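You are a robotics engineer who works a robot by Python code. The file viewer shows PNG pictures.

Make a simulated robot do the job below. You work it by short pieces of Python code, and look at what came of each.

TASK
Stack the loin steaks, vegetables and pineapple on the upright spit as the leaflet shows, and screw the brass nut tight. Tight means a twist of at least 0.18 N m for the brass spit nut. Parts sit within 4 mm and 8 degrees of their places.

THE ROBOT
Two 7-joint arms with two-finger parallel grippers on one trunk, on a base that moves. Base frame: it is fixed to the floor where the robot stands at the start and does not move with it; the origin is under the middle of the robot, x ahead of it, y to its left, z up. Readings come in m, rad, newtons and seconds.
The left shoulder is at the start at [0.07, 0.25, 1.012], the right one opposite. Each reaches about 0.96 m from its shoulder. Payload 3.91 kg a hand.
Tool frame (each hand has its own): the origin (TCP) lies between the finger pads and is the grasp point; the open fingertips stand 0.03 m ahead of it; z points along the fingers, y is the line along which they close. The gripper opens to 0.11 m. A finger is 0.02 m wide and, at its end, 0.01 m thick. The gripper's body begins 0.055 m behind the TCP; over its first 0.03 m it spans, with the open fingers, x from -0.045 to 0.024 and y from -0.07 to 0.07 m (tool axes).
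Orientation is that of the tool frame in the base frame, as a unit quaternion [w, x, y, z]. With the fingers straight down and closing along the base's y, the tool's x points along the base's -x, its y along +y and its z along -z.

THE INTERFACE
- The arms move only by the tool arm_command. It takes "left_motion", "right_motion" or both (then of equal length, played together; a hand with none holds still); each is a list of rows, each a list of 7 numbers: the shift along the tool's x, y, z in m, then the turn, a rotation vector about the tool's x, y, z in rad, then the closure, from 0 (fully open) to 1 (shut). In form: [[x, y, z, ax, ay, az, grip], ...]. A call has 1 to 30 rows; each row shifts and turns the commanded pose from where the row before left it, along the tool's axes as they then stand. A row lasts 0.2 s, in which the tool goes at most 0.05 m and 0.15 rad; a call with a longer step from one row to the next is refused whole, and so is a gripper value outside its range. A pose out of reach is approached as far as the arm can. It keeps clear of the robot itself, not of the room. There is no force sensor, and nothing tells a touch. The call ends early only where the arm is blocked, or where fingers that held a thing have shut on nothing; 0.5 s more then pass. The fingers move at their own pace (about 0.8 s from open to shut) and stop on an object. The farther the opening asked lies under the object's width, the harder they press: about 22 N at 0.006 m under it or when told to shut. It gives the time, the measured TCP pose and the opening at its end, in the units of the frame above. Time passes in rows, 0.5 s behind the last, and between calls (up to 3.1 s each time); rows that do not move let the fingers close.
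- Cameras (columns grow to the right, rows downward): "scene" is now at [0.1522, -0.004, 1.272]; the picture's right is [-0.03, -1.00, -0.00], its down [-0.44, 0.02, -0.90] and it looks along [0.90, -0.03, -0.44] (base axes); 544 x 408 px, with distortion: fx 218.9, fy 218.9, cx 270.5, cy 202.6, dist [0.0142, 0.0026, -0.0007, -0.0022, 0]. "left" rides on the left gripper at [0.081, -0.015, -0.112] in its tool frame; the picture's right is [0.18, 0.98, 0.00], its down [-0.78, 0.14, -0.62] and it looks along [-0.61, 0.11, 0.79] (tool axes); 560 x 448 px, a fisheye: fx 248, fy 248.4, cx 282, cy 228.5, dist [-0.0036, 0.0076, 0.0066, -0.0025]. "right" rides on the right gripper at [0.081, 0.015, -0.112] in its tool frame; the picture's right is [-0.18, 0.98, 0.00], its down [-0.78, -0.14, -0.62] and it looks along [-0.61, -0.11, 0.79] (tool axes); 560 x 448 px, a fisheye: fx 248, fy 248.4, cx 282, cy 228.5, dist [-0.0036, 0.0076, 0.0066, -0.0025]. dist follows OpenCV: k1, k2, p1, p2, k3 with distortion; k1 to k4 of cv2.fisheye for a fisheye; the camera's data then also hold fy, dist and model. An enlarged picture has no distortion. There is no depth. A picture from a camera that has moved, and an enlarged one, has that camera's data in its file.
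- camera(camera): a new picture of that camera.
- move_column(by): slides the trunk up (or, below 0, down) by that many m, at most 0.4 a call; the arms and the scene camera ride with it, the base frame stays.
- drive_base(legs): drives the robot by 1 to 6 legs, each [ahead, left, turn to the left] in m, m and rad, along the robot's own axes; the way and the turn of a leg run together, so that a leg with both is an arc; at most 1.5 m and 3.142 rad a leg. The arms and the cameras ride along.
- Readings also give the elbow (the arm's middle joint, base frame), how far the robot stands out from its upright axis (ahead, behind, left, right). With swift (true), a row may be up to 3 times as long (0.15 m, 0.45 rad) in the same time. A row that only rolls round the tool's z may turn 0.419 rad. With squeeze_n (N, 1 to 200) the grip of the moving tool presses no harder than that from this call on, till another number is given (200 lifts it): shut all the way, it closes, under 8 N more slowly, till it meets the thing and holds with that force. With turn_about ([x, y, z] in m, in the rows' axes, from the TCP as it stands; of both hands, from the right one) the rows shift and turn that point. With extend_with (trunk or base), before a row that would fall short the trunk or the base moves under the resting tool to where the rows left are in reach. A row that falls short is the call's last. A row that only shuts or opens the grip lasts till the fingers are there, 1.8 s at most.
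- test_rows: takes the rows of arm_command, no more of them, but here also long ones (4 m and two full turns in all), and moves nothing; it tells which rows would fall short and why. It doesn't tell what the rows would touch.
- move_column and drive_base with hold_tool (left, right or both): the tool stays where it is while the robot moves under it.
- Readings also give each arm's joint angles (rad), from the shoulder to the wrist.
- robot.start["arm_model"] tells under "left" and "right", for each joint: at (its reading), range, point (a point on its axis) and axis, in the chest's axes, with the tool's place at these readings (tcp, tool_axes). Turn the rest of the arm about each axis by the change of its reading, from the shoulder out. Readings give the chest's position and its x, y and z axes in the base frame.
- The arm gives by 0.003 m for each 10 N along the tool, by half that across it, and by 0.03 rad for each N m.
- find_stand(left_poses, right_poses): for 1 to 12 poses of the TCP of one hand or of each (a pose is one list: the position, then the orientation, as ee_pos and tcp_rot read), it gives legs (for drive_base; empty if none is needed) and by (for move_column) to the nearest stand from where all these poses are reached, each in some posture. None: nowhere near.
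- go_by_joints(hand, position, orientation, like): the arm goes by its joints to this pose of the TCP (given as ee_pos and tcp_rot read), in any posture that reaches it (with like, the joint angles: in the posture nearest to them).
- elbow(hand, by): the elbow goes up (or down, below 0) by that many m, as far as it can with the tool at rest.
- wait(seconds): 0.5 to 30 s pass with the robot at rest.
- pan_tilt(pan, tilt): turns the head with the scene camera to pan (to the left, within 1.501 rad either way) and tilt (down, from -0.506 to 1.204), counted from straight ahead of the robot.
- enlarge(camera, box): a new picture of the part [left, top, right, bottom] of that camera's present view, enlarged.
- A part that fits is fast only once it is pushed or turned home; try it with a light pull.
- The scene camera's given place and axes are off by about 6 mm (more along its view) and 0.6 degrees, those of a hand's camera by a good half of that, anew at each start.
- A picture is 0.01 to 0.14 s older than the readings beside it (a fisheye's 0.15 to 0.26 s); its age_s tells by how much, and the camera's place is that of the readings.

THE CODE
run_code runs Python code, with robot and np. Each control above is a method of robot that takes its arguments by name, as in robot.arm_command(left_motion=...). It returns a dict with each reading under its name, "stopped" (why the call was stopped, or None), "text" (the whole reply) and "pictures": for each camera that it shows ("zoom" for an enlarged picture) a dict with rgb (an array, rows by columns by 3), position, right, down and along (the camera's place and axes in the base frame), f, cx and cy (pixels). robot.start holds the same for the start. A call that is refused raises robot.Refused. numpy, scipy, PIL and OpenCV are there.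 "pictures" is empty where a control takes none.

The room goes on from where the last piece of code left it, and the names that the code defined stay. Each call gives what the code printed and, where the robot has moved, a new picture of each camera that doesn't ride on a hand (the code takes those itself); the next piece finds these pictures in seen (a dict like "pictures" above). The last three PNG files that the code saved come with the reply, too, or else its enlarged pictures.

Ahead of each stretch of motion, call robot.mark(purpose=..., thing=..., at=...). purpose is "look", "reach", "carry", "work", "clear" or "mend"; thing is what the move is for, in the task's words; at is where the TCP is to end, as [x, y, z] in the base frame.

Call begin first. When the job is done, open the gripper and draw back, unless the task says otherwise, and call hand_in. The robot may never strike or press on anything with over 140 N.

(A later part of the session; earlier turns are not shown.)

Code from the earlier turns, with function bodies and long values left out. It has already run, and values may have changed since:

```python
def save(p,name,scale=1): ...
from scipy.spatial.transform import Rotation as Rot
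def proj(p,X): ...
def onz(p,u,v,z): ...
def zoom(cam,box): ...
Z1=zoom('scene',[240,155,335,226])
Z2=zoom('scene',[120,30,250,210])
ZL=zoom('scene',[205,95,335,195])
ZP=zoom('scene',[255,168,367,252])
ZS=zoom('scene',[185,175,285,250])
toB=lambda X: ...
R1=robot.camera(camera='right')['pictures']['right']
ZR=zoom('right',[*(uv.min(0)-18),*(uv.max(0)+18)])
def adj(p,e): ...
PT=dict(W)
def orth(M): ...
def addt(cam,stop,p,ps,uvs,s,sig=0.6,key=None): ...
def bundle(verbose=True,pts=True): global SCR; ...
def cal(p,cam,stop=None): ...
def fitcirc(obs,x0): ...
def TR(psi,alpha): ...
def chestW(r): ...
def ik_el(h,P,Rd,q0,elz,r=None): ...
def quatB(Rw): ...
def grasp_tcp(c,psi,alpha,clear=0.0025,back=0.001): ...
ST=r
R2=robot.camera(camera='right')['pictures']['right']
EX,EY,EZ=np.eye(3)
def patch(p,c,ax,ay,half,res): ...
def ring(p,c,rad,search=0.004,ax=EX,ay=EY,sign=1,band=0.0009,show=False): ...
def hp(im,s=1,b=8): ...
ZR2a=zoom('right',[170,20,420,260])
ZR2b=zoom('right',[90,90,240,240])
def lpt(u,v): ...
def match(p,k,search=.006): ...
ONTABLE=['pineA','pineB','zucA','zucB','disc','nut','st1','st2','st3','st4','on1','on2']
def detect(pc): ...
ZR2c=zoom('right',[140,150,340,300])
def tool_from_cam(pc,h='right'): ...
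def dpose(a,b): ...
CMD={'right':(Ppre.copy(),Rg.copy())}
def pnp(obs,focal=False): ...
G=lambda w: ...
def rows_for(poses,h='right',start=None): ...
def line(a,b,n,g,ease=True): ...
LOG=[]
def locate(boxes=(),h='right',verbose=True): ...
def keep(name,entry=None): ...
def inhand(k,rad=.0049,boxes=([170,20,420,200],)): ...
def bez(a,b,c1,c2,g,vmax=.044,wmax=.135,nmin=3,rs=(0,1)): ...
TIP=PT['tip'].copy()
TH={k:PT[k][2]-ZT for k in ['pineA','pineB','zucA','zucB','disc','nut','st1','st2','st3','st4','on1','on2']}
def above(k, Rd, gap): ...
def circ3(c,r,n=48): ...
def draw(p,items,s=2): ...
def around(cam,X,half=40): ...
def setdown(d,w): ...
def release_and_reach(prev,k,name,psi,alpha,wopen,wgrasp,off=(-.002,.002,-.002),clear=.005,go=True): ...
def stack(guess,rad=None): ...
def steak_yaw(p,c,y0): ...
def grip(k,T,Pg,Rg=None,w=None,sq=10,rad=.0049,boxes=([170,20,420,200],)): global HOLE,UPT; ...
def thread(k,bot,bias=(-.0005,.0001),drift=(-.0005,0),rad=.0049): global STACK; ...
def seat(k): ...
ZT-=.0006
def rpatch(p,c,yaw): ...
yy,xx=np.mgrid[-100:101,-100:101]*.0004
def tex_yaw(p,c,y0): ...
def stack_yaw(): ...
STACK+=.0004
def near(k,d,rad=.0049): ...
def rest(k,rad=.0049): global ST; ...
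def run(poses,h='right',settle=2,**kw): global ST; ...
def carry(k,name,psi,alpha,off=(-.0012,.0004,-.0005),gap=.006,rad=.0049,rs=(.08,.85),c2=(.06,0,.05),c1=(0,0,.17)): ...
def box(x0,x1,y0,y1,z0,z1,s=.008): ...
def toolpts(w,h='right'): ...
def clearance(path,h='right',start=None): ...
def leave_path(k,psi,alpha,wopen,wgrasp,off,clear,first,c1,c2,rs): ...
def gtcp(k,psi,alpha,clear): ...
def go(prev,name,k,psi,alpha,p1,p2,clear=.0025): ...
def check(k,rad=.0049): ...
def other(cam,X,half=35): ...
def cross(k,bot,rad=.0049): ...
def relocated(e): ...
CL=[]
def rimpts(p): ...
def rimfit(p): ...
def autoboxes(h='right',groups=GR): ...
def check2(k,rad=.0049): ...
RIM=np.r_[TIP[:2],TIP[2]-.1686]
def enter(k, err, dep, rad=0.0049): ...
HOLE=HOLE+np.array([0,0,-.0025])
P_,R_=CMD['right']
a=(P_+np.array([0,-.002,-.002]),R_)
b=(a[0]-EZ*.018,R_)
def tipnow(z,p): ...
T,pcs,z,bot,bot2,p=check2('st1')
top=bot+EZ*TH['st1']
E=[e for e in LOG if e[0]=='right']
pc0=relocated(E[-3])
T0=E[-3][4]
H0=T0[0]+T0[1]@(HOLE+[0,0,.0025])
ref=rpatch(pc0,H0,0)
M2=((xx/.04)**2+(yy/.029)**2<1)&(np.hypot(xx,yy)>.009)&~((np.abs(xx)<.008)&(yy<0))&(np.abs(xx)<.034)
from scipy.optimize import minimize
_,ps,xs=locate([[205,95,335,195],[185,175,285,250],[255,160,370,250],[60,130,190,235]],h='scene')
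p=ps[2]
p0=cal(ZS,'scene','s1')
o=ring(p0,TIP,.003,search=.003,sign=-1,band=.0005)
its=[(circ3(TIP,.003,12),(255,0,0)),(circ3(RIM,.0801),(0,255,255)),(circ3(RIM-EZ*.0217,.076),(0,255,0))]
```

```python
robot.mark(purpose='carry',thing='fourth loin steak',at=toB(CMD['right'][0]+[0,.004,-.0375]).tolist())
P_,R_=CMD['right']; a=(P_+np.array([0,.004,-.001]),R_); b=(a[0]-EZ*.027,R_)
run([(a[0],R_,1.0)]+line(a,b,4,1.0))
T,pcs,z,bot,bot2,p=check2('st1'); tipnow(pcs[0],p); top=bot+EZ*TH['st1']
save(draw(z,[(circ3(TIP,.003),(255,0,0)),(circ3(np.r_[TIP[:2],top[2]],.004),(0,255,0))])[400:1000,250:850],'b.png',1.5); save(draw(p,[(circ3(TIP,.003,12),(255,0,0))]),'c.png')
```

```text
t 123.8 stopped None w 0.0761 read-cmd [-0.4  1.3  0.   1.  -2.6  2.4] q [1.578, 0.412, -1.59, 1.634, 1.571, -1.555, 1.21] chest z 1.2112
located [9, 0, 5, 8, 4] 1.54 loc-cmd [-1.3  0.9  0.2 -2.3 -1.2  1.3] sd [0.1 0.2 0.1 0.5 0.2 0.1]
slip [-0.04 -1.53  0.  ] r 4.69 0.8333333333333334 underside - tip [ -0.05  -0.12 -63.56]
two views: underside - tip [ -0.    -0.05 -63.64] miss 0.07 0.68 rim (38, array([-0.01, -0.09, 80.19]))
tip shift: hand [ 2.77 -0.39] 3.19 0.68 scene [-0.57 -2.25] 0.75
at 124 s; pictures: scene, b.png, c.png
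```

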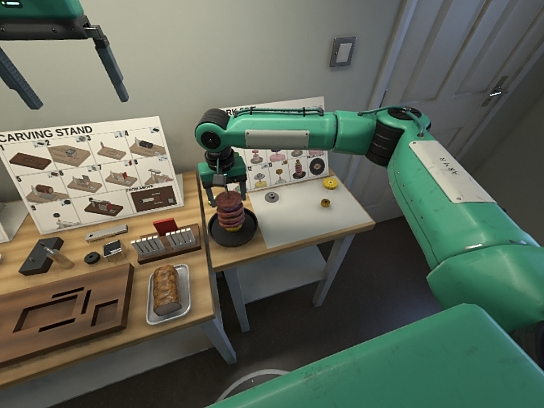

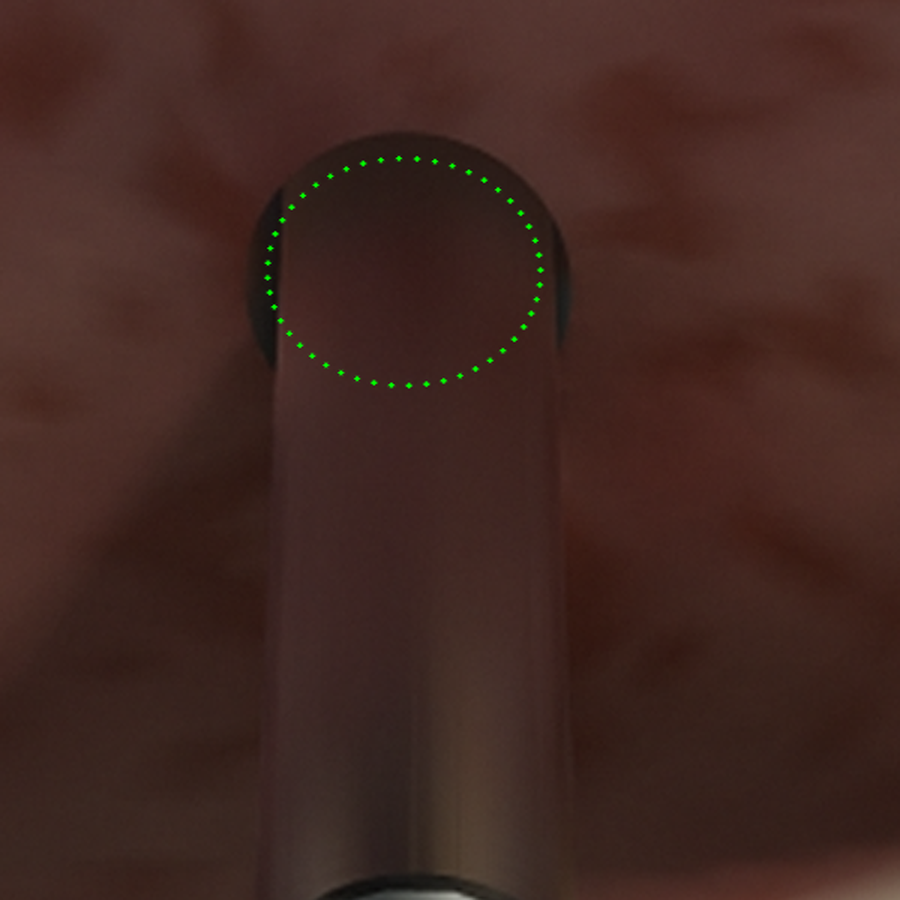

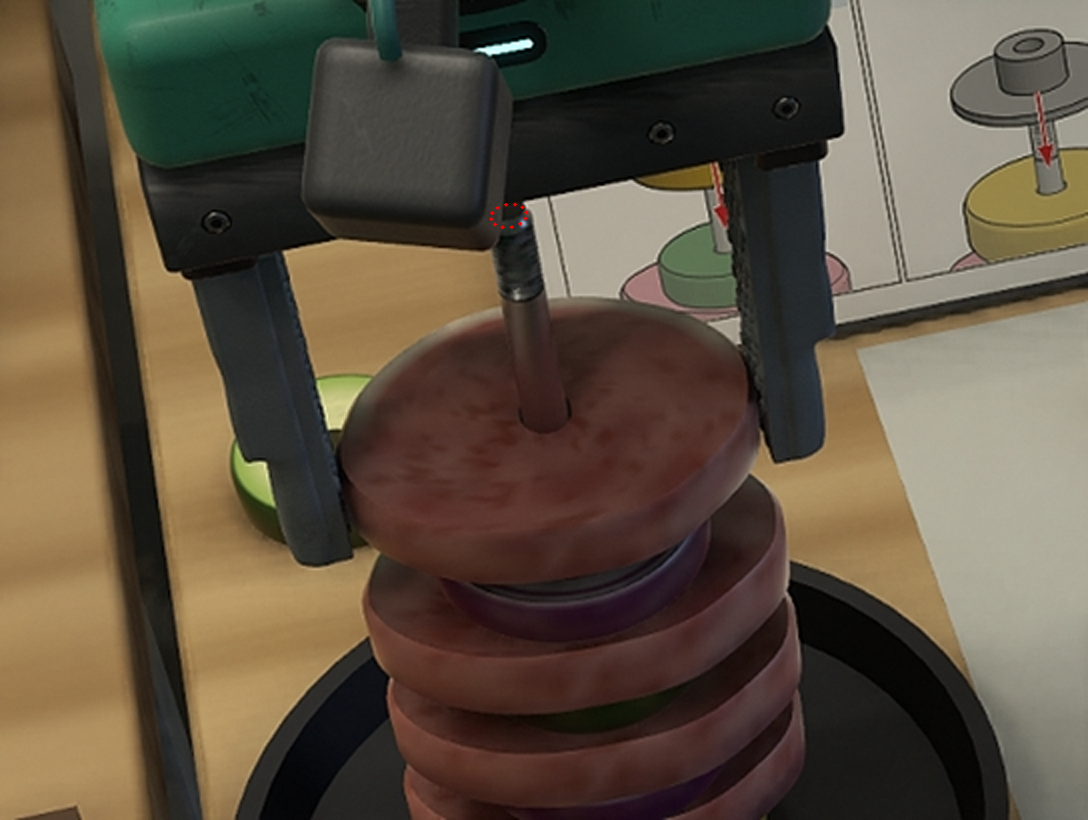

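```python
setdown([.0002,.0003,-.0085],None); STACK+=TH['st1']
P_,R_=CMD['right']; Pg,Rg=gtcp('zucB',-185,0,.0045)
p1=[(P_,R_,G(.096))]
out=(P_+np.array([0,.012,.03]),R_)
p2=[(P_+np.array([0,.002,.012]),R_,G(.096)),(out[0],R_,G(.096))]+bez(out,(Pg-np.array([-.0015,.001,0]),Rg),[-.005,.06,.025],[0,0,.13],lambda s:G(.096 if s<.15 else .07))
c=clearance(p1+p2);print(len(p2),c);t=robot.test_rows(right_motion=rows_for(p1+p2))['text'];print(t)
assert 'every row' in t and min(v[0] for v in c.values())>.006
T,pcs,Pg,Rg=go('fourth loin steak','second courgette slice','zucB',-185,0,p1,p2)
save(stack(STACK),'b.png'); stack_yaw()
```

```text
t 124.4 stopped None w 0.0761 read-cmd [ 1.   0.2  0.5 -1.6 -3.7  2.4] q [1.566, 0.412, -1.593, 1.63, 1.562, -1.548, 1.206] chest z 1.2101
10 {'rod': (0.014, 0), 'stack': (0.0068, 2), 'tray': (0.0404, 8), 'leaflet': (0.0082, 10), 'rack': (0.0235, 10)}
every row is in reach
t 125.1 stopped None w 0.0959 read-cmd [ 0.1 -0.8 -1.2 -1.6 -3.7  2.4] q [1.564, 0.412, -1.595, 1.63, 1.562, -1.546, 1.206] chest z 1.2101
t 128.1 stopped None w 0.069 read-cmd [ 0.3  0.1  0.4 -6.3 -3.6 -3.8] q [1.415, 0.073, -1.649, 0.874, 1.508, -1.405, 0.899] chest z 1.2104
located [9, 3, 11, 1, 1] 1.66 loc-cmd [-1.6  0.6 -0.7 -5.2 -2.5 -2.1] sd [0.1 0.1 0.  0.3 0.3 0.1]
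tool-goal [-0.1 -0.4  1.3 -5.2 -2.5 -2.1]
stack top by hole 0.9914 expected 0.9897 side 0.3 0.8055555555555556
(np.float64(-4.8), np.float64(0.36))
steak [ 0.   1.4 38.9 26.7] yaw 0.6
at 128 s; pictures: scene, a.png, b.png
```

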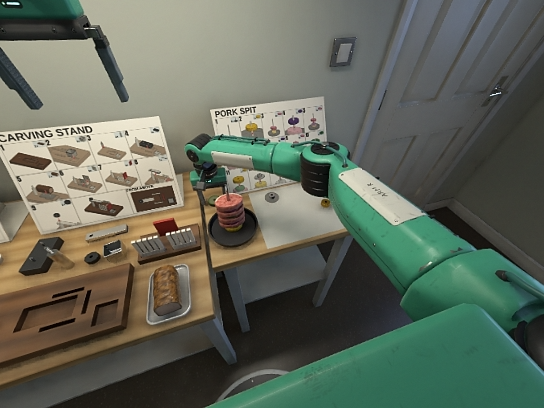

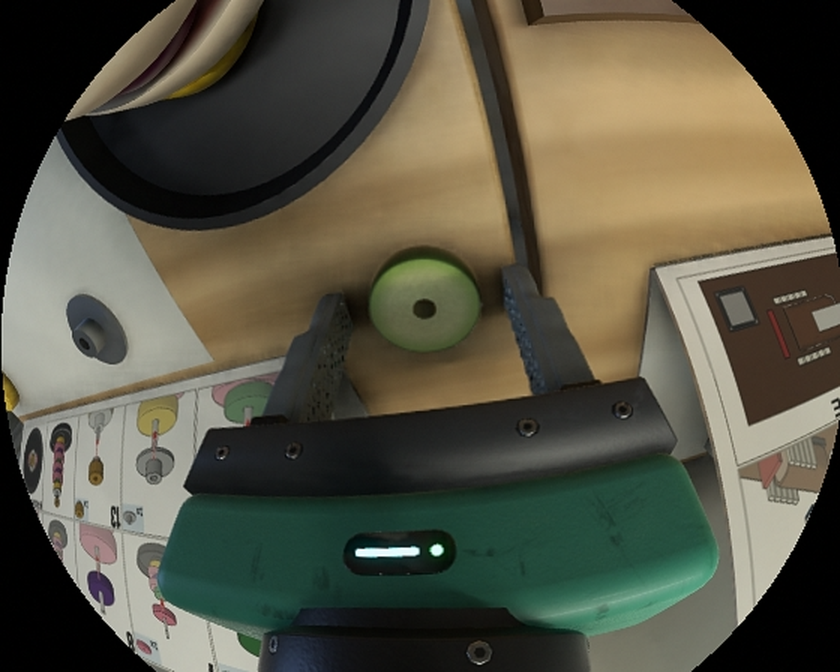

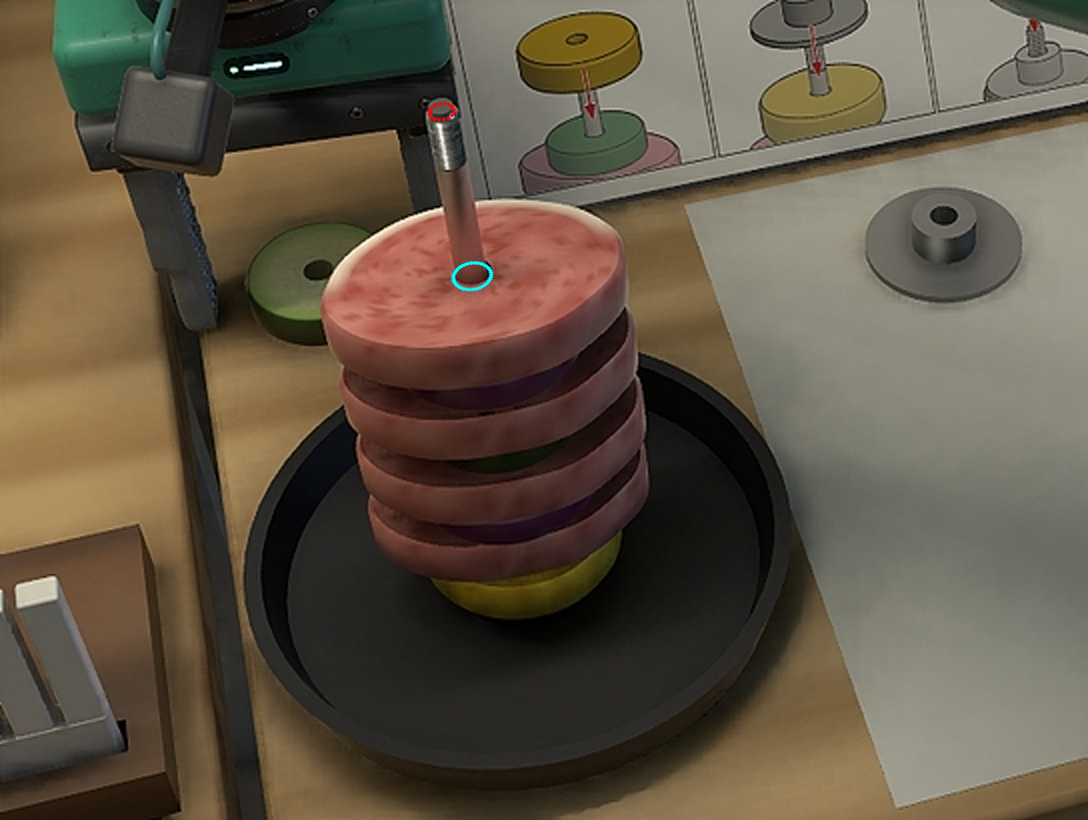

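```python
from scipy.sparse import lil_matrix
# current scene and left views, with the tip
def views(cam,boxes):
    ps=[cal(zoom(cam,b),cam) for b in boxes]; x=np.zeros(6)
    for it in range(2):
        ob=[(p,detect(adj(p,x)),.2) for p in ps]; x=pnp(ob)[0]
    return ob,x
STOPS=[]
def addtip(ob,x,name,guess):
    for p,d,_ in ob:
        pc=adj(p,x)
        if not patch(pc,guess,EX,EY,.006,.006)[1]: continue
        best=max((ring(pc,guess,.003,search=.0016,sign=s,band=.0005) for s in (-1,)),key=lambda o:o['inl'])
        pxmm=np.linalg.norm(np.diff(proj(pc,[guess,guess+EX*.001]),axis=0))
        if best['inl']>.85 and abs(best['r']-.003)<.00015 and pxmm>1.7: d[name]=best['uv']; print(name,((best['C']-TIP)*1000).round(2)[:2],round(pxmm,1),end=' | ')
seenT=set()
for e in LOG[::-1]:
    if (e[0],e[1]) in seenT: continue
    seenT.add((e[0],e[1])); x=pnp(e[6])[0]; ob=[]
    for p,d,sg in e[6]:
        d=dict(d); pc=adj(p,x)
        for k in CL+['m1','m2','m3']:
            uv=match(pc,k,.003)
            if uv is not None: d[k]=uv
        ob.append((p,d,sg))
    if e[0]=='right' and np.linalg.norm(e[4][0][:2]-TIP[:2])<.05: addtip(ob,x,'tipA' if e[1]<116 else 'tipB',TIP+EY*(.001 if e[1]>116 else 0))
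    STOPS.append((e[0],e[1],ob,x))
for cam,stop,pl in [('scene','s0',[Z1,Z2]),('scene','s1',[ZP,ZS,ZL]),('right','r1',[ZR,R1]),('right','r2',[R2,ZR2a,ZR2b,ZR2c])]:
    keepO=list(ONTABLE); ONTABLE[:]=list(TH)
    ob=[(cal(p,cam),detect(cal(p,cam,stop)),.2) for p in pl]; ONTABLE[:]=keepO
    x=pnp(ob)[0]; addtip(ob,x,'tipA',TIP); STOPS.append((cam,stop,ob,x))
ob,x=views('scene',[[205,95,335,195],[185,175,285,250],[255,160,370,250],[60,130,190,235],[200,170,260,215]]); addtip(ob,x,'tipB',TIP+EY*.001); STOPS.append(('scene',128,ob,x))
print(len(STOPS),sum(len(o[1]) for s in STOPS for o in s[2]))
PT['tipA']=TIP.copy();PT['tipB']=TIP.copy()
def bigba(focal=True):
    names=sorted({k for s in STOPS for o in s[2] for k in o[1]}); ni={k:i for i,k in enumerate(names)}; ns=len(STOPS); cams=['scene','left','right']
    x0=np.r_[np.concatenate([s[3] for s in STOPS]),np.concatenate([PT[k] for k in names]),np.zeros(3)]
    items=[(i,o[0],np.array([ni[k] for k in o[1]]),np.array(list(o[1].values())),cams.index(s[0])) for i,s in enumerate(STOPS) for o in s[2] if o[1]]
    def f(x):
        P=x[6*ns:-3].reshape(-1,3); res=[]
        for i,p,idx,uv,ci in items:
            q=adj(p,x[6*i:6*i+6]); q['f']=p['f']*(1+x[-3+ci]); q['fy']=p.get('fy',p['f'])*(1+x[-3+ci])
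            res.append(((proj(q,P[idx])-uv)/(.25 if p.get('model') else .2)).ravel())
        res.append((x[:6*ns].reshape(-1,6)/([.002]*3+[.003]*3)).ravel()); res.append(x[-3:]/(.005 if focal else 1e-6))
        return np.concatenate(res)
    m=len(f(x0)); J=lil_matrix((m,len(x0)),dtype=int); r=0
    for i,p,idx,uv,ci in items:
        J[r:r+2*len(idx),6*i:6*i+6]=1; J[r:r+2*len(idx),len(x0)-3+ci]=1
        for j in idx: J[r:r+2,6*ns+3*j:6*ns+3*j+3]=1; r+=2
    for j in range(6*ns): J[r+j,j]=1
    for j in range(3): J[m-3+j,len(x0)-3+j]=1
    from scipy.optimize._numdiff import approx_derivative
    x=x0.copy()
    for it in range(6):
        r0=f(x); A=approx_derivative(f,x,method='2-point',abs_step=1e-6,sparsity=J.tocsr()).toarray(); w=1/(1+(r0/2.5)**2)
        x-=np.linalg.solve(A.T@(A*w[:,None]),A.T@(w*r0))
    print('rms',np.sqrt((f(x0)**2).mean()),np.sqrt((f(x)**2).mean()),'focal',x[-3:])
    return dict(zip(names,x[6*ns:-3].reshape(-1,3))),x
for fo in (True,False):
    PN,xx_=bigba(fo)
    for k in ['tipA','tipB','m1','m2','m3','zucB','disc','nut','L00a','L02b','L42b','C1','C9']:
        if k in PN: print(k,((PN[k]-PT[k])*1000).round(2),end='; ')
    print()
```

```text
tipB [0.04 1.01] 1.8 | tipB [0.08 1.26] 1.8 | tipB [0.01 1.39] 3.6 | tipB [0.01 1.65] 3.4 | tipB [0.28 2.14] 3.1 | tipA [-0.13  0.5 ] 2.4 | tipA [-0.24  0.21] 5.9 | tipA [-0.03 -0.13] 4.7 | tipA [-0.07  0.63] 3.2 | tipA [0.02 0.58] 2.9 | tipA [-0.54  0.61] 1.7 | tipA [-0.12  0.28] 5.8 | tipA [-0.02  0.31] 3.8 | tipA [0.05 0.21] 1.7 | tipA [ 0.3  -0.05] 5.8 | tipA [-0.11  0.15] 4.7 | tipA [0.06 0.62] 4.4 | tipA [-0.01  0.14] 5.7 | tipA [ 0.14 -0.14] 4.7 | tipA [-0.47  0.88] 5.4 | tipA [0.06 0.24] 5.8 | tipA [-0.28  0.44] 1.7 | tipA [0.01 0.18] 5.8 | tipA [-0.15  0.62] 1.9 | tipA [0.09 0.4 ] 6.2 | tipA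 [-0.06  0.24] 4.6 | tipB [-0.05  2.41] 2.1 | tipB [-0.04  2.16] 3.4 | 53 1452
rms 1.6609295465490317 0.9502009849823055 focal [0.0026 0.0001 0.0006]
tipA [ 0.99 -0.92  0.47]; tipB [ 1.11  1.25 -1.44]; m1 [ 0.58 -0.35  0.67]; m2 [ 0.69 -0.74  0.95]; m3 [-0.15 -0.39  0.16]; zucB [ 1.42 -1.09  0.69]; disc [ 0.46 -1.09  0.9 ]; nut [-0.16 -0.78  0.81]; L00a [ 0.98 -1.29 -0.04]; L02b [ 0.96 -1.3   0.84]; L42b [-0.33 -1.69  1.39]; C1 [ 1.5  -0.93  0.06]; C9 [ 1.92 -1.23 -0.2 ]; 
rms 1.6609295465490317 0.9521252316124424 focal [ 0. -0.  0.]
tipA [ 0.82 -0.94  0.43]; tipB [ 1.01  1.32 -1.38]; m1 [ 0.55 -0.48  0.52]; m2 [ 0.64 -0.59  0.81]; m3 [ 0.34 -0.21 -0.  ]; zucB [ 1.22 -0.94  0.55]; disc [ 0.53 -0.97  0.73]; nut [ 0.14 -0.79  0.63]; L00a [ 0.9  -1.01  0.09]; L02b [ 0.88 -1.12  0.75]; L42b [ 0.02 -1.48  1.25]; C1 [ 1.19 -0.81  0.13]; C9 [ 1.64 -1.2   0.07];
at 128 s; pictures: 437_zoom.png, 438_zoom.png, 439_zoom.png
```

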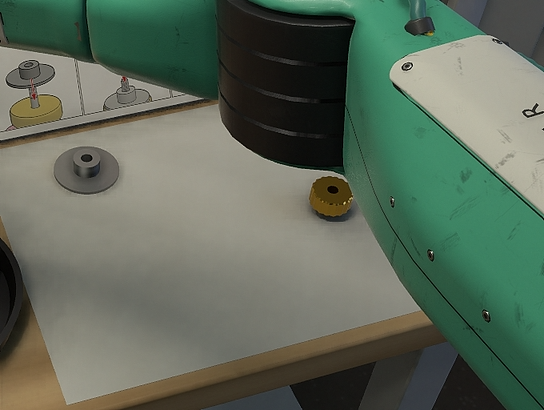

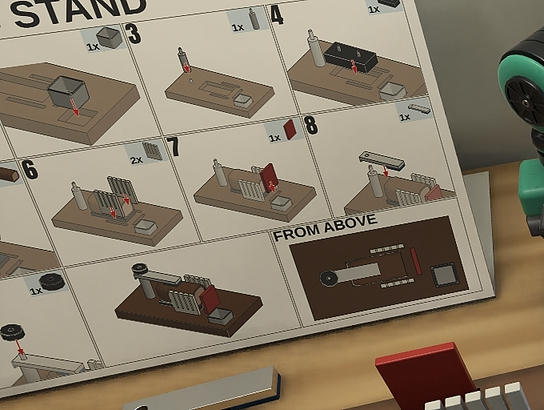

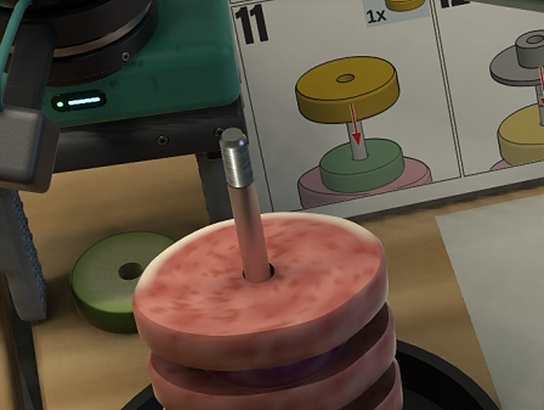

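```python
PTold={k:v.copy() for k,v in PT.items()}
dz=np.mean([PN[k][2]-PT[k][2] for k in ['m1','m2','zucB','disc','nut']])
PT.update({k:v.copy() for k,v in PN.items()}); ZT+=dz; STACK+=dz; TIP=PT['tipA'].copy(); RIM=np.r_[TIP[:2],.8787+dz]; print(TIP,dz)
def tipfit(p,search=.003):
    o=ring(p,TIP,.003,search=search,sign=-1,band=.0005); return ((o['C']-TIP)*1000).round(2)[:2],round(o['inl'],2)
for s in STOPS[-5:]:
    x=pnp(s[2])[0]
    for o in s[2]:
        p=adj(o[0],x)
        if patch(p,TIP,EX,EY,.006,.006)[1] and not p.get('model'): print(s[0],s[1],tipfit(p),rimfit(p) if len(rimpts(p))>8 else '',[len(o[1]) for o in s[2]],(x*1000).round(1))
ob,x=views('left',[[60,150,200,250],[90,90,220,190],[230,150,400,270],[130,40,240,140]]); print([len(o[1]) for o in ob],(x*1000).round(1))
p=adj(ob[3][0],x); print(tipfit(p),rimfit(p) if len(rimpts(p))>8 else ''); its=[(circ3(TIP,.003,12),(255,0,0)),(circ3(RIM,.0801),(0,255,255))]
save(draw(p,its),'b.png')
s=STOPS[-1]; p=adj(s[2][1][0],pnp(s[2])[0]); s=STOPS[-4]; p0=adj(s[2][1][0],pnp(s[2])[0])
save(np.hstack([draw(p0,its,3)[100:,330:1230],draw(p,its,3)[100:,330:1230]]),'a.png')
```

```text
[0.7217 0.6355 1.0478] 0.0006474283303187445
scene s0 (array([-3.03,  3.06]), 0.68) (36, array([-0.04,  0.56, 79.8 ])) [12, 18] [0.3 2.  0.7 2.4 1.7 0.9]
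scene s0 (array([ 0.93, -3.17]), 0.71) (30, array([-0.76,  0.1 , 79.57])) [12, 18] [0.3 2.  0.7 2.4 1.7 0.9]
scene s1 (array([-0.4, -0.1]), 0.89) (36, array([ 0.02,  0.5 , 79.85])) [13, 5, 33] [-1.3  1.9  1.6  2.6  2.8 -0.2]
scene s1 (array([ 1.41, -1.85]), 0.81)  [13, 5, 33] [-1.3  1.9  1.6  2.6  2.8 -0.2]
right r1 (array([-0.32,  0.47]), 1.0) (33, array([-0.09,  0.43, 79.84])) [33, 1] [ 0.5 -0.9  0.1 -2.7  0.6 -0.7]
scene 128 (array([0.1 , 0.23]), 0.92)  [14, 5, 3, 11, 4] [0.3 1.4 1.2 2.  0.9 0.1]
scene 128 (array([0.12, 0.37]), 0.97) (25, array([ 0.01,  0.22, 79.94])) [14, 5, 3, 11, 4] [0.3 1.4 1.2 2.  0.9 0.1]
scene 128 (array([0.12, 0.12]), 1.0) (12, array([ 0.05,  0.35, 79.61])) [14, 5, 3, 11, 4] [0.3 1.4 1.2 2.  0.9 0.1]
[15, 6, 11, 1] [ 1.1 -0.9  0.7  0.6 -3.1 -1. ]
(array([-0.39,  0.68]), 0.97) (33, array([-0.33,  0.4 , 79.84]))
at 128 s; pictures: b.png, a.png
```

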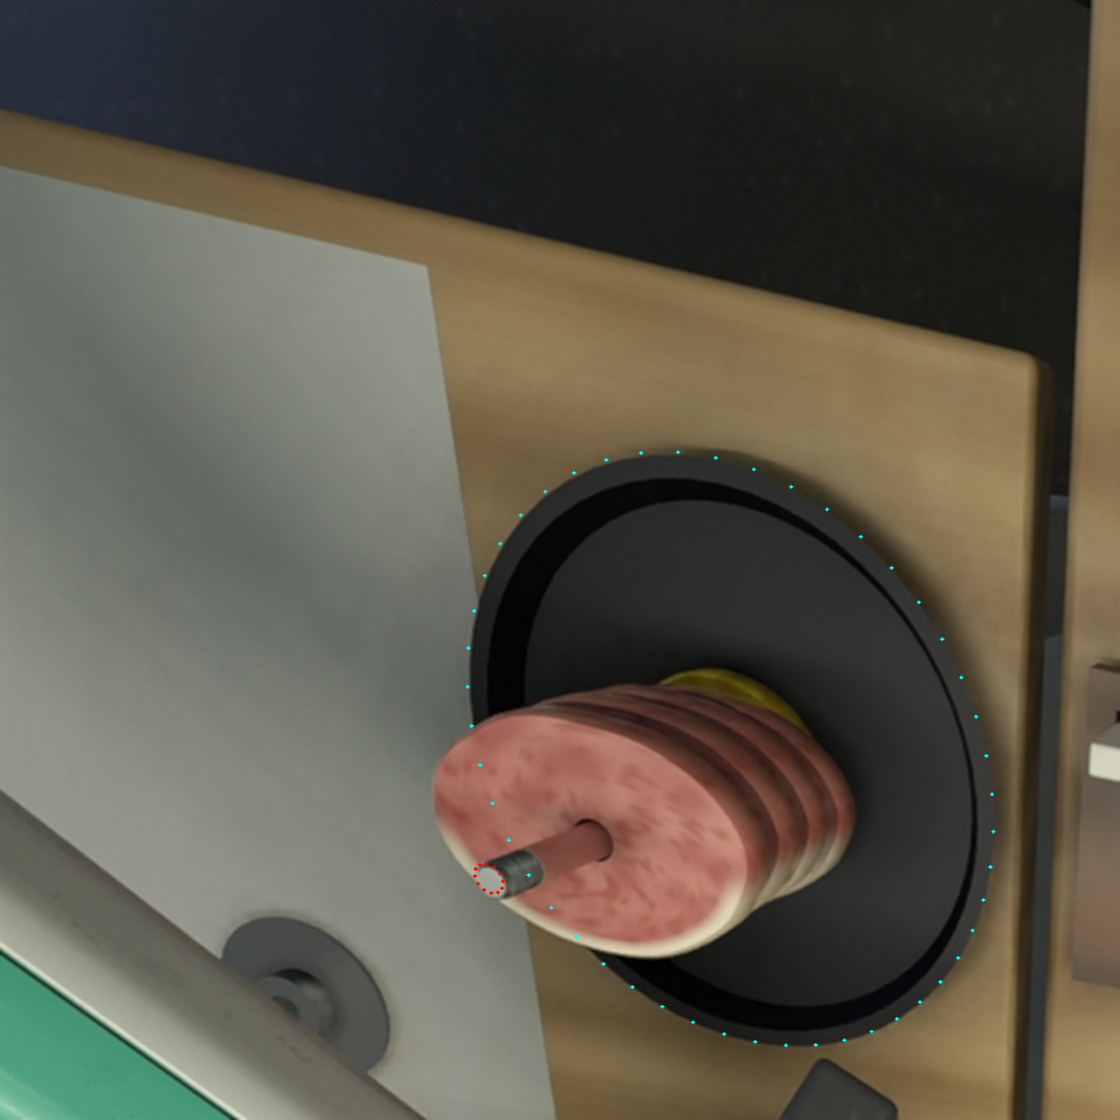

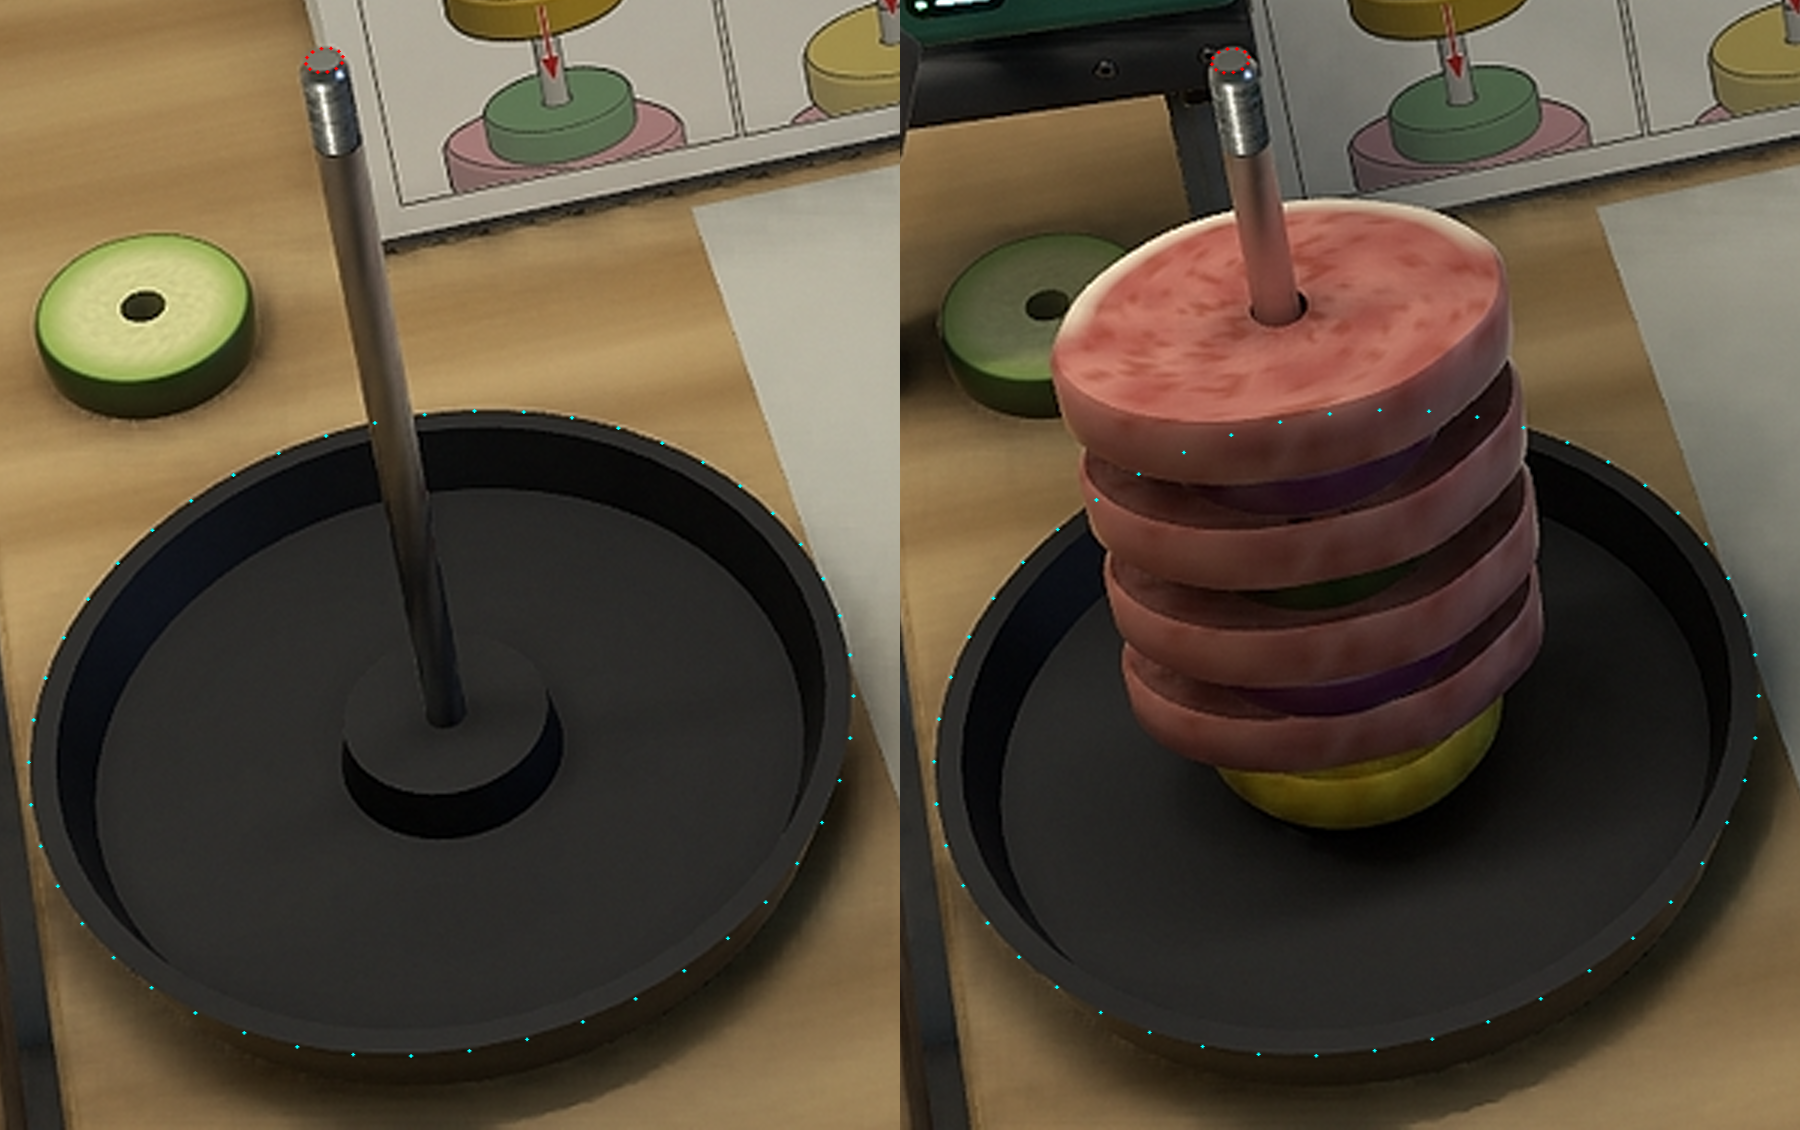

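```python
for s in STOPS:
    for o in s[2]:
        for k in ('tipA','tipB'):
            if k in o[1]: o[1]['tip']=o[1].pop(k)
addtip(ob,x,'tip',TIP); STOPS.append(('left',128,ob,x))
PT['tip']=TIP.copy()
PN,xx_=bigba(False); print((PN['tip']-TIP)*1000,(PN['zucB']-PT['zucB'])*1000); PT.update({k:v.copy() for k,v in PN.items()}); TIP=PT['tip'].copy(); RIM=np.r_[TIP[:2],RIM[2]]
for s in STOPS:
    if any('tip' in o[1] for o in s[2]):
        ob2=[(p,{k:v for k,v in d.items() if k!='tip'},sg) for p,d,sg in s[2]]; x=pnp(ob2)[0]
        print(s[0],s[1],[((onz(adj(p,x),*d['tip'],TIP[2])-TIP)*1000).round(2)[:2] for p,d,_ in s[2] if 'tip' in d])
for e in LOG:
    if e[0]=='right' and e[1]>113: print(e[1],dpose(tool_from_cam(relocated(e)),e[2]))
T,pcs,x=locate(autoboxes()); Pg,Rg=gtcp('zucB',-185,0,.003); print(dpose(T,(Pg,Rg)))
T,pcs,z=grip('zucB',T,Pg,boxes=autoboxes())
save(z,'a.png')
```

```text
tip [-0.4   0.66] 1.9 | tip [-0.45  0.68] 2.0 | tip [-0.39  0.68] 2.4 | rms 5.59534029747585 1.0040532533741935 focal [0. 0. 0.]
[-0.0573  0.2402 -0.1105] [0.     0.0013 0.0164]
right 122.2 [array([-0.08, -0.1 ]), array([-0.04,  0.15]), array([-0.11,  0.28])]
right 120.9 [array([-0.11,  0.67])]
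right 119.4 [array([0.27, 1.21])]
right 107.1 [array([-0.03,  0.1 ])]
right 105.5 [array([-0.09, -0.31])]
right 104.1 [array([ 0.03, -0.38])]
right 92.1 [array([-0.05,  0.03]), array([ 0.03, -0.02])]
right 90.4 [array([-0.35,  0.05]), array([ 0.07, -0.28])]
right 76.7 [array([ 0.11, -0.3 ])]
right 74.8 [array([-0.04, -0.04]), array([ 0.21, -0.31])]
right 73.4 [array([-0.05, -0.33])]
right 63.6 [array([ 0.21, -0.13])]
right 61.6 [array([ 0.06, -0.26])]
right 60.1 [array([ 0.07, -0.36])]
right 49.9 [array([-0.3 ,  0.36])]
right 47.7 [array([ 0.07, -0.24])]
right 35.1 [array([-0.21,  0.03]), array([ 0.07, -0.23])]
right 21.9 [array([-0.16,  0.1 ]), array([ 0.08, -0.12])]
right 20.4 [array([-0.08, -0.25])]
scene 128 [array([0.1 , 0.79]), array([0.11, 0.54])]
left 128 [array([-0.22,  0.32]), array([-0.28,  0.34]), array([-0.22,  0.34])]
113.6 [ 1.6  0.4  0.3 -2.2 -1.6  0.6]
115.2 [ 1.  -0.1  0.7  0.5 -3.1 -0.3]
119.4 [-0.7 -0.3 -0.3 -0.1 -3.4  1.8]
119.4 [-0.8  0.3 -0.2 -0.5 -3.1  1.1]
120.9 [-0.7  1.8 -1.4  0.6 -2.4  0.3]
122.2 [-0.5  3.3  1.1  5.8 -1.2 -0.8]
123.8 [-0.5  0.  -0.3  1.3 -2.7  0.5]
128.1 [-0.5 -0.2 -0.4 -4.3 -3.9 -2.5]
located [9, 3, 11, 1, 1] 0.95 loc-cmd [-0.5 -0.2 -0.5 -4.3 -4.  -2.4] sd [0.1 0.  0.  0.2 0.2 0.1]
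[-0.2 -0.3  0.4 -4.3 -4.  -2.4]
t 130.0 stopped None w 0.0455 read-cmd [-0.1  0.7 -1.1 -5.4 -6.2 -3.8] q [1.415, 0.072, -1.648, 0.869, 1.504, -1.405, 0.897] chest z 1.2104
located [7, 3, 11, 1, 1] 0.97 loc-cmd [-1.1  0.  -0.6 -2.8 -4.2 -2.2] sd [0.1 0.  0.  0.2 0.2 0.1]
moved [-0.1702  0.8313  0.    ] r 0.004887272050023098 0.7916666666666666 hole in tool [-0.0007 -0.0003  0.0212]
at 130 s; pictures: scene, a.png
```

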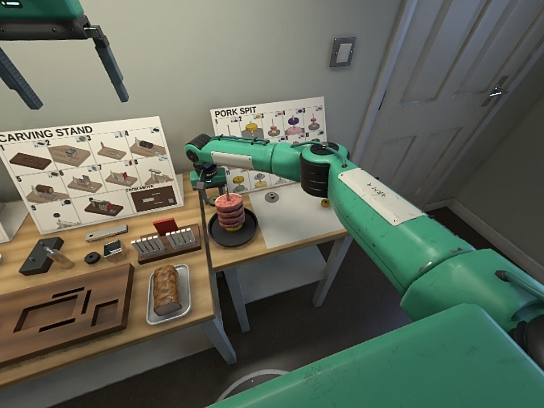

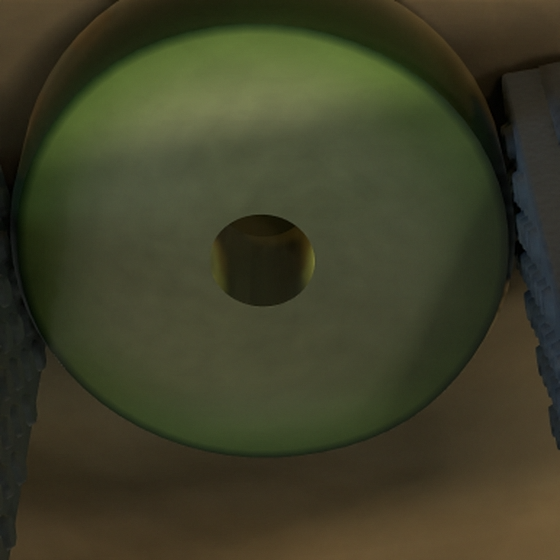

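```python
def other(cam,X,half=35):
    bx=[[205,95,335,195],[185,175,285,250],[255,160,370,250],[60,130,190,235]] if cam=='scene' else [[60,150,200,250],[90,90,220,190],[230,150,400,270],[130,40,240,140]]
    ob,x=views(cam,bx); return adj(cal(around(cam,X,half),cam),x)
Rp=TR(-135,0); path=bez(CMD['right'],(above('zucB',Rp,.017),Rp),[0,0,.22],[-.015,.1,.04],1.0,rs=(.3,1));c=clearance(path);print(len(path),c)
assert c['rod'][0]>.012 and c['leaflet'][0]>.006
def show(k,rad=.0049):
    T,pcs,z,bot,bot2,p=check2(k,rad); top=bot+EZ*TH[k]; ax=TIP+np.outer(np.arange(-.06,.03,.003),EZ)
    save(pcs[0],'a.png',1.5)
    save(draw(z,[(ax,(255,0,0)),(circ3(top,rad,24),(0,255,255))]),'b.png'); save(draw(p,[(ax,(255,0,0)),(circ3(top,rad,16),(0,255,255))]),'c.png')
    return bot,bot2
carry('zucB','second courgette slice',-135,0,off=(-.0006,.0002,-.0003),c1=(0,0,.22),c2=(-.015,.1,.04),rs=(.3,1))
bot,bot2=show('zucB')
```

```text
13 {'rod': (0.02, 12), 'stack': (0.0197, 0), 'tray': (0.0462, 3), 'leaflet': (0.0095, 0), 'rack': (0.0274, 0)}
t 133.5 stopped None w 0.0452 read-cmd [-0.2 -1.5 -1.  -2.1 -1.9 -4.1] q [1.656, 0.408, -1.51, 1.623, 1.651, -1.66, 0.436] chest z 1.2093
located [20, 9, 12, 1, 4] 1.17 loc-cmd [ 0.1 -1.  -1.3 -1.  -1.1 -3. ] sd [0.1 0.2 0.1 0.5 0.3 0.3]
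slip [-0.11  0.15  0.  ] r 4.76 0.8611111111111112 underside - tip [ 0.61 -1.11  5.01]
located [20, 9, 12, 1, 4] 1.18 loc-cmd [ 0.1 -1.  -1.3 -1.  -1.1 -3. ] sd [0.1 0.2 0.1 0.5 0.3 0.3]
slip [-0.11  0.15  0.  ] r 4.76 0.8611111111111112 underside - tip [ 0.62 -1.1   5.02]
two views: underside - tip [ 0.65 -1.1   4.92] miss 0.15 1.0 rim (44, array([ 0.69, -0.  , 79.75]))
at 134 s; pictures: scene, a.png, b.png, c.png
```

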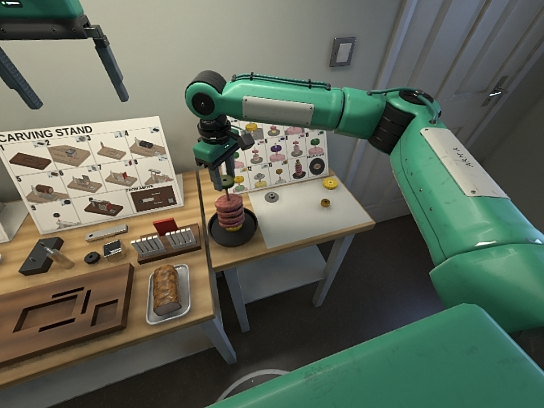

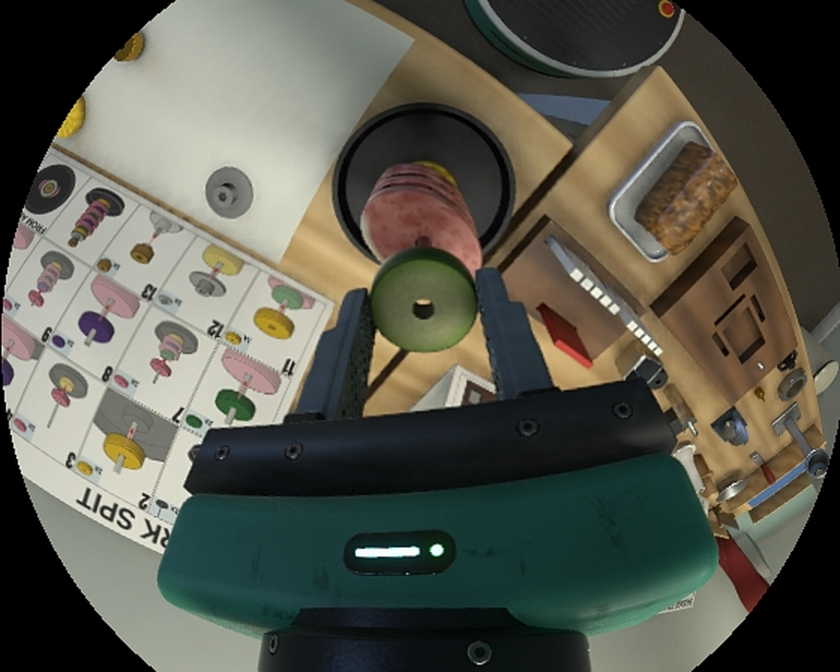

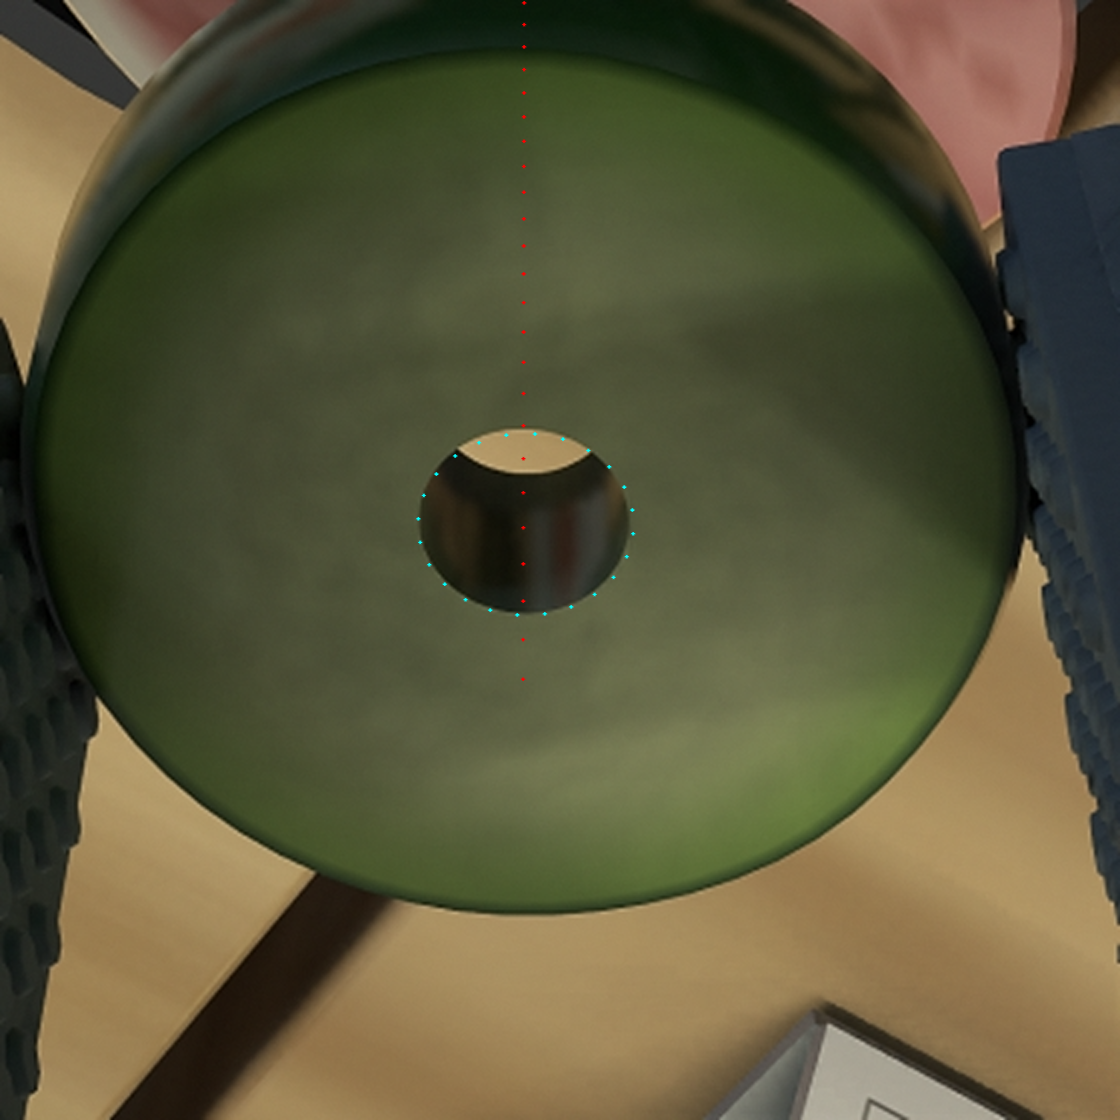

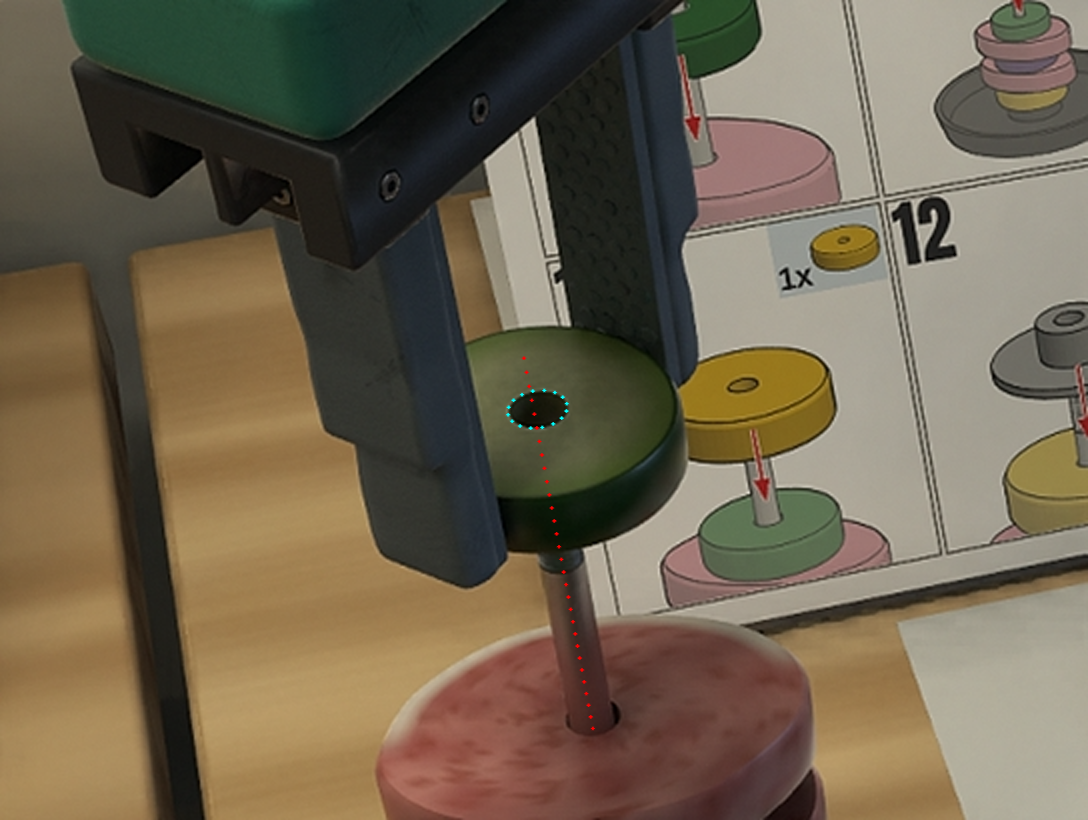

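```python
bot=enter('zucB',[.0005,-.0010,.005],.02)
print(tipfit(relocated([e for e in LOG if e[0]=='right'][-1])))
```

```text
t 135.0 stopped None w 0.0452 read-cmd [ 0.1  0.1  1.  -2.1 -1.9 -4.1] q [1.621, 0.41, -1.524, 1.623, 1.618, -1.635, 0.433] chest z 1.2094
located [21, 9, 9, 0, 4] 1.11 loc-cmd [ 0.4 -0.5  0.3  1.8 -1.2 -3.6] sd [0.1 0.2 0.1 0.5 0.3 0.4]
slip [ 0.05 -0.04  0.  ] r 4.84 0.8194444444444444 underside - tip [  0.54   0.29 -18.38]
two views: underside - tip [  0.98  -0.33 -17.26] miss 0.06 0.64 rim (42, array([ 0.76, -0.07, 79.66]))
(array([ 1.53, -1.79]), 0.69)
at 135 s; pictures: scene, b.png, c.png
```

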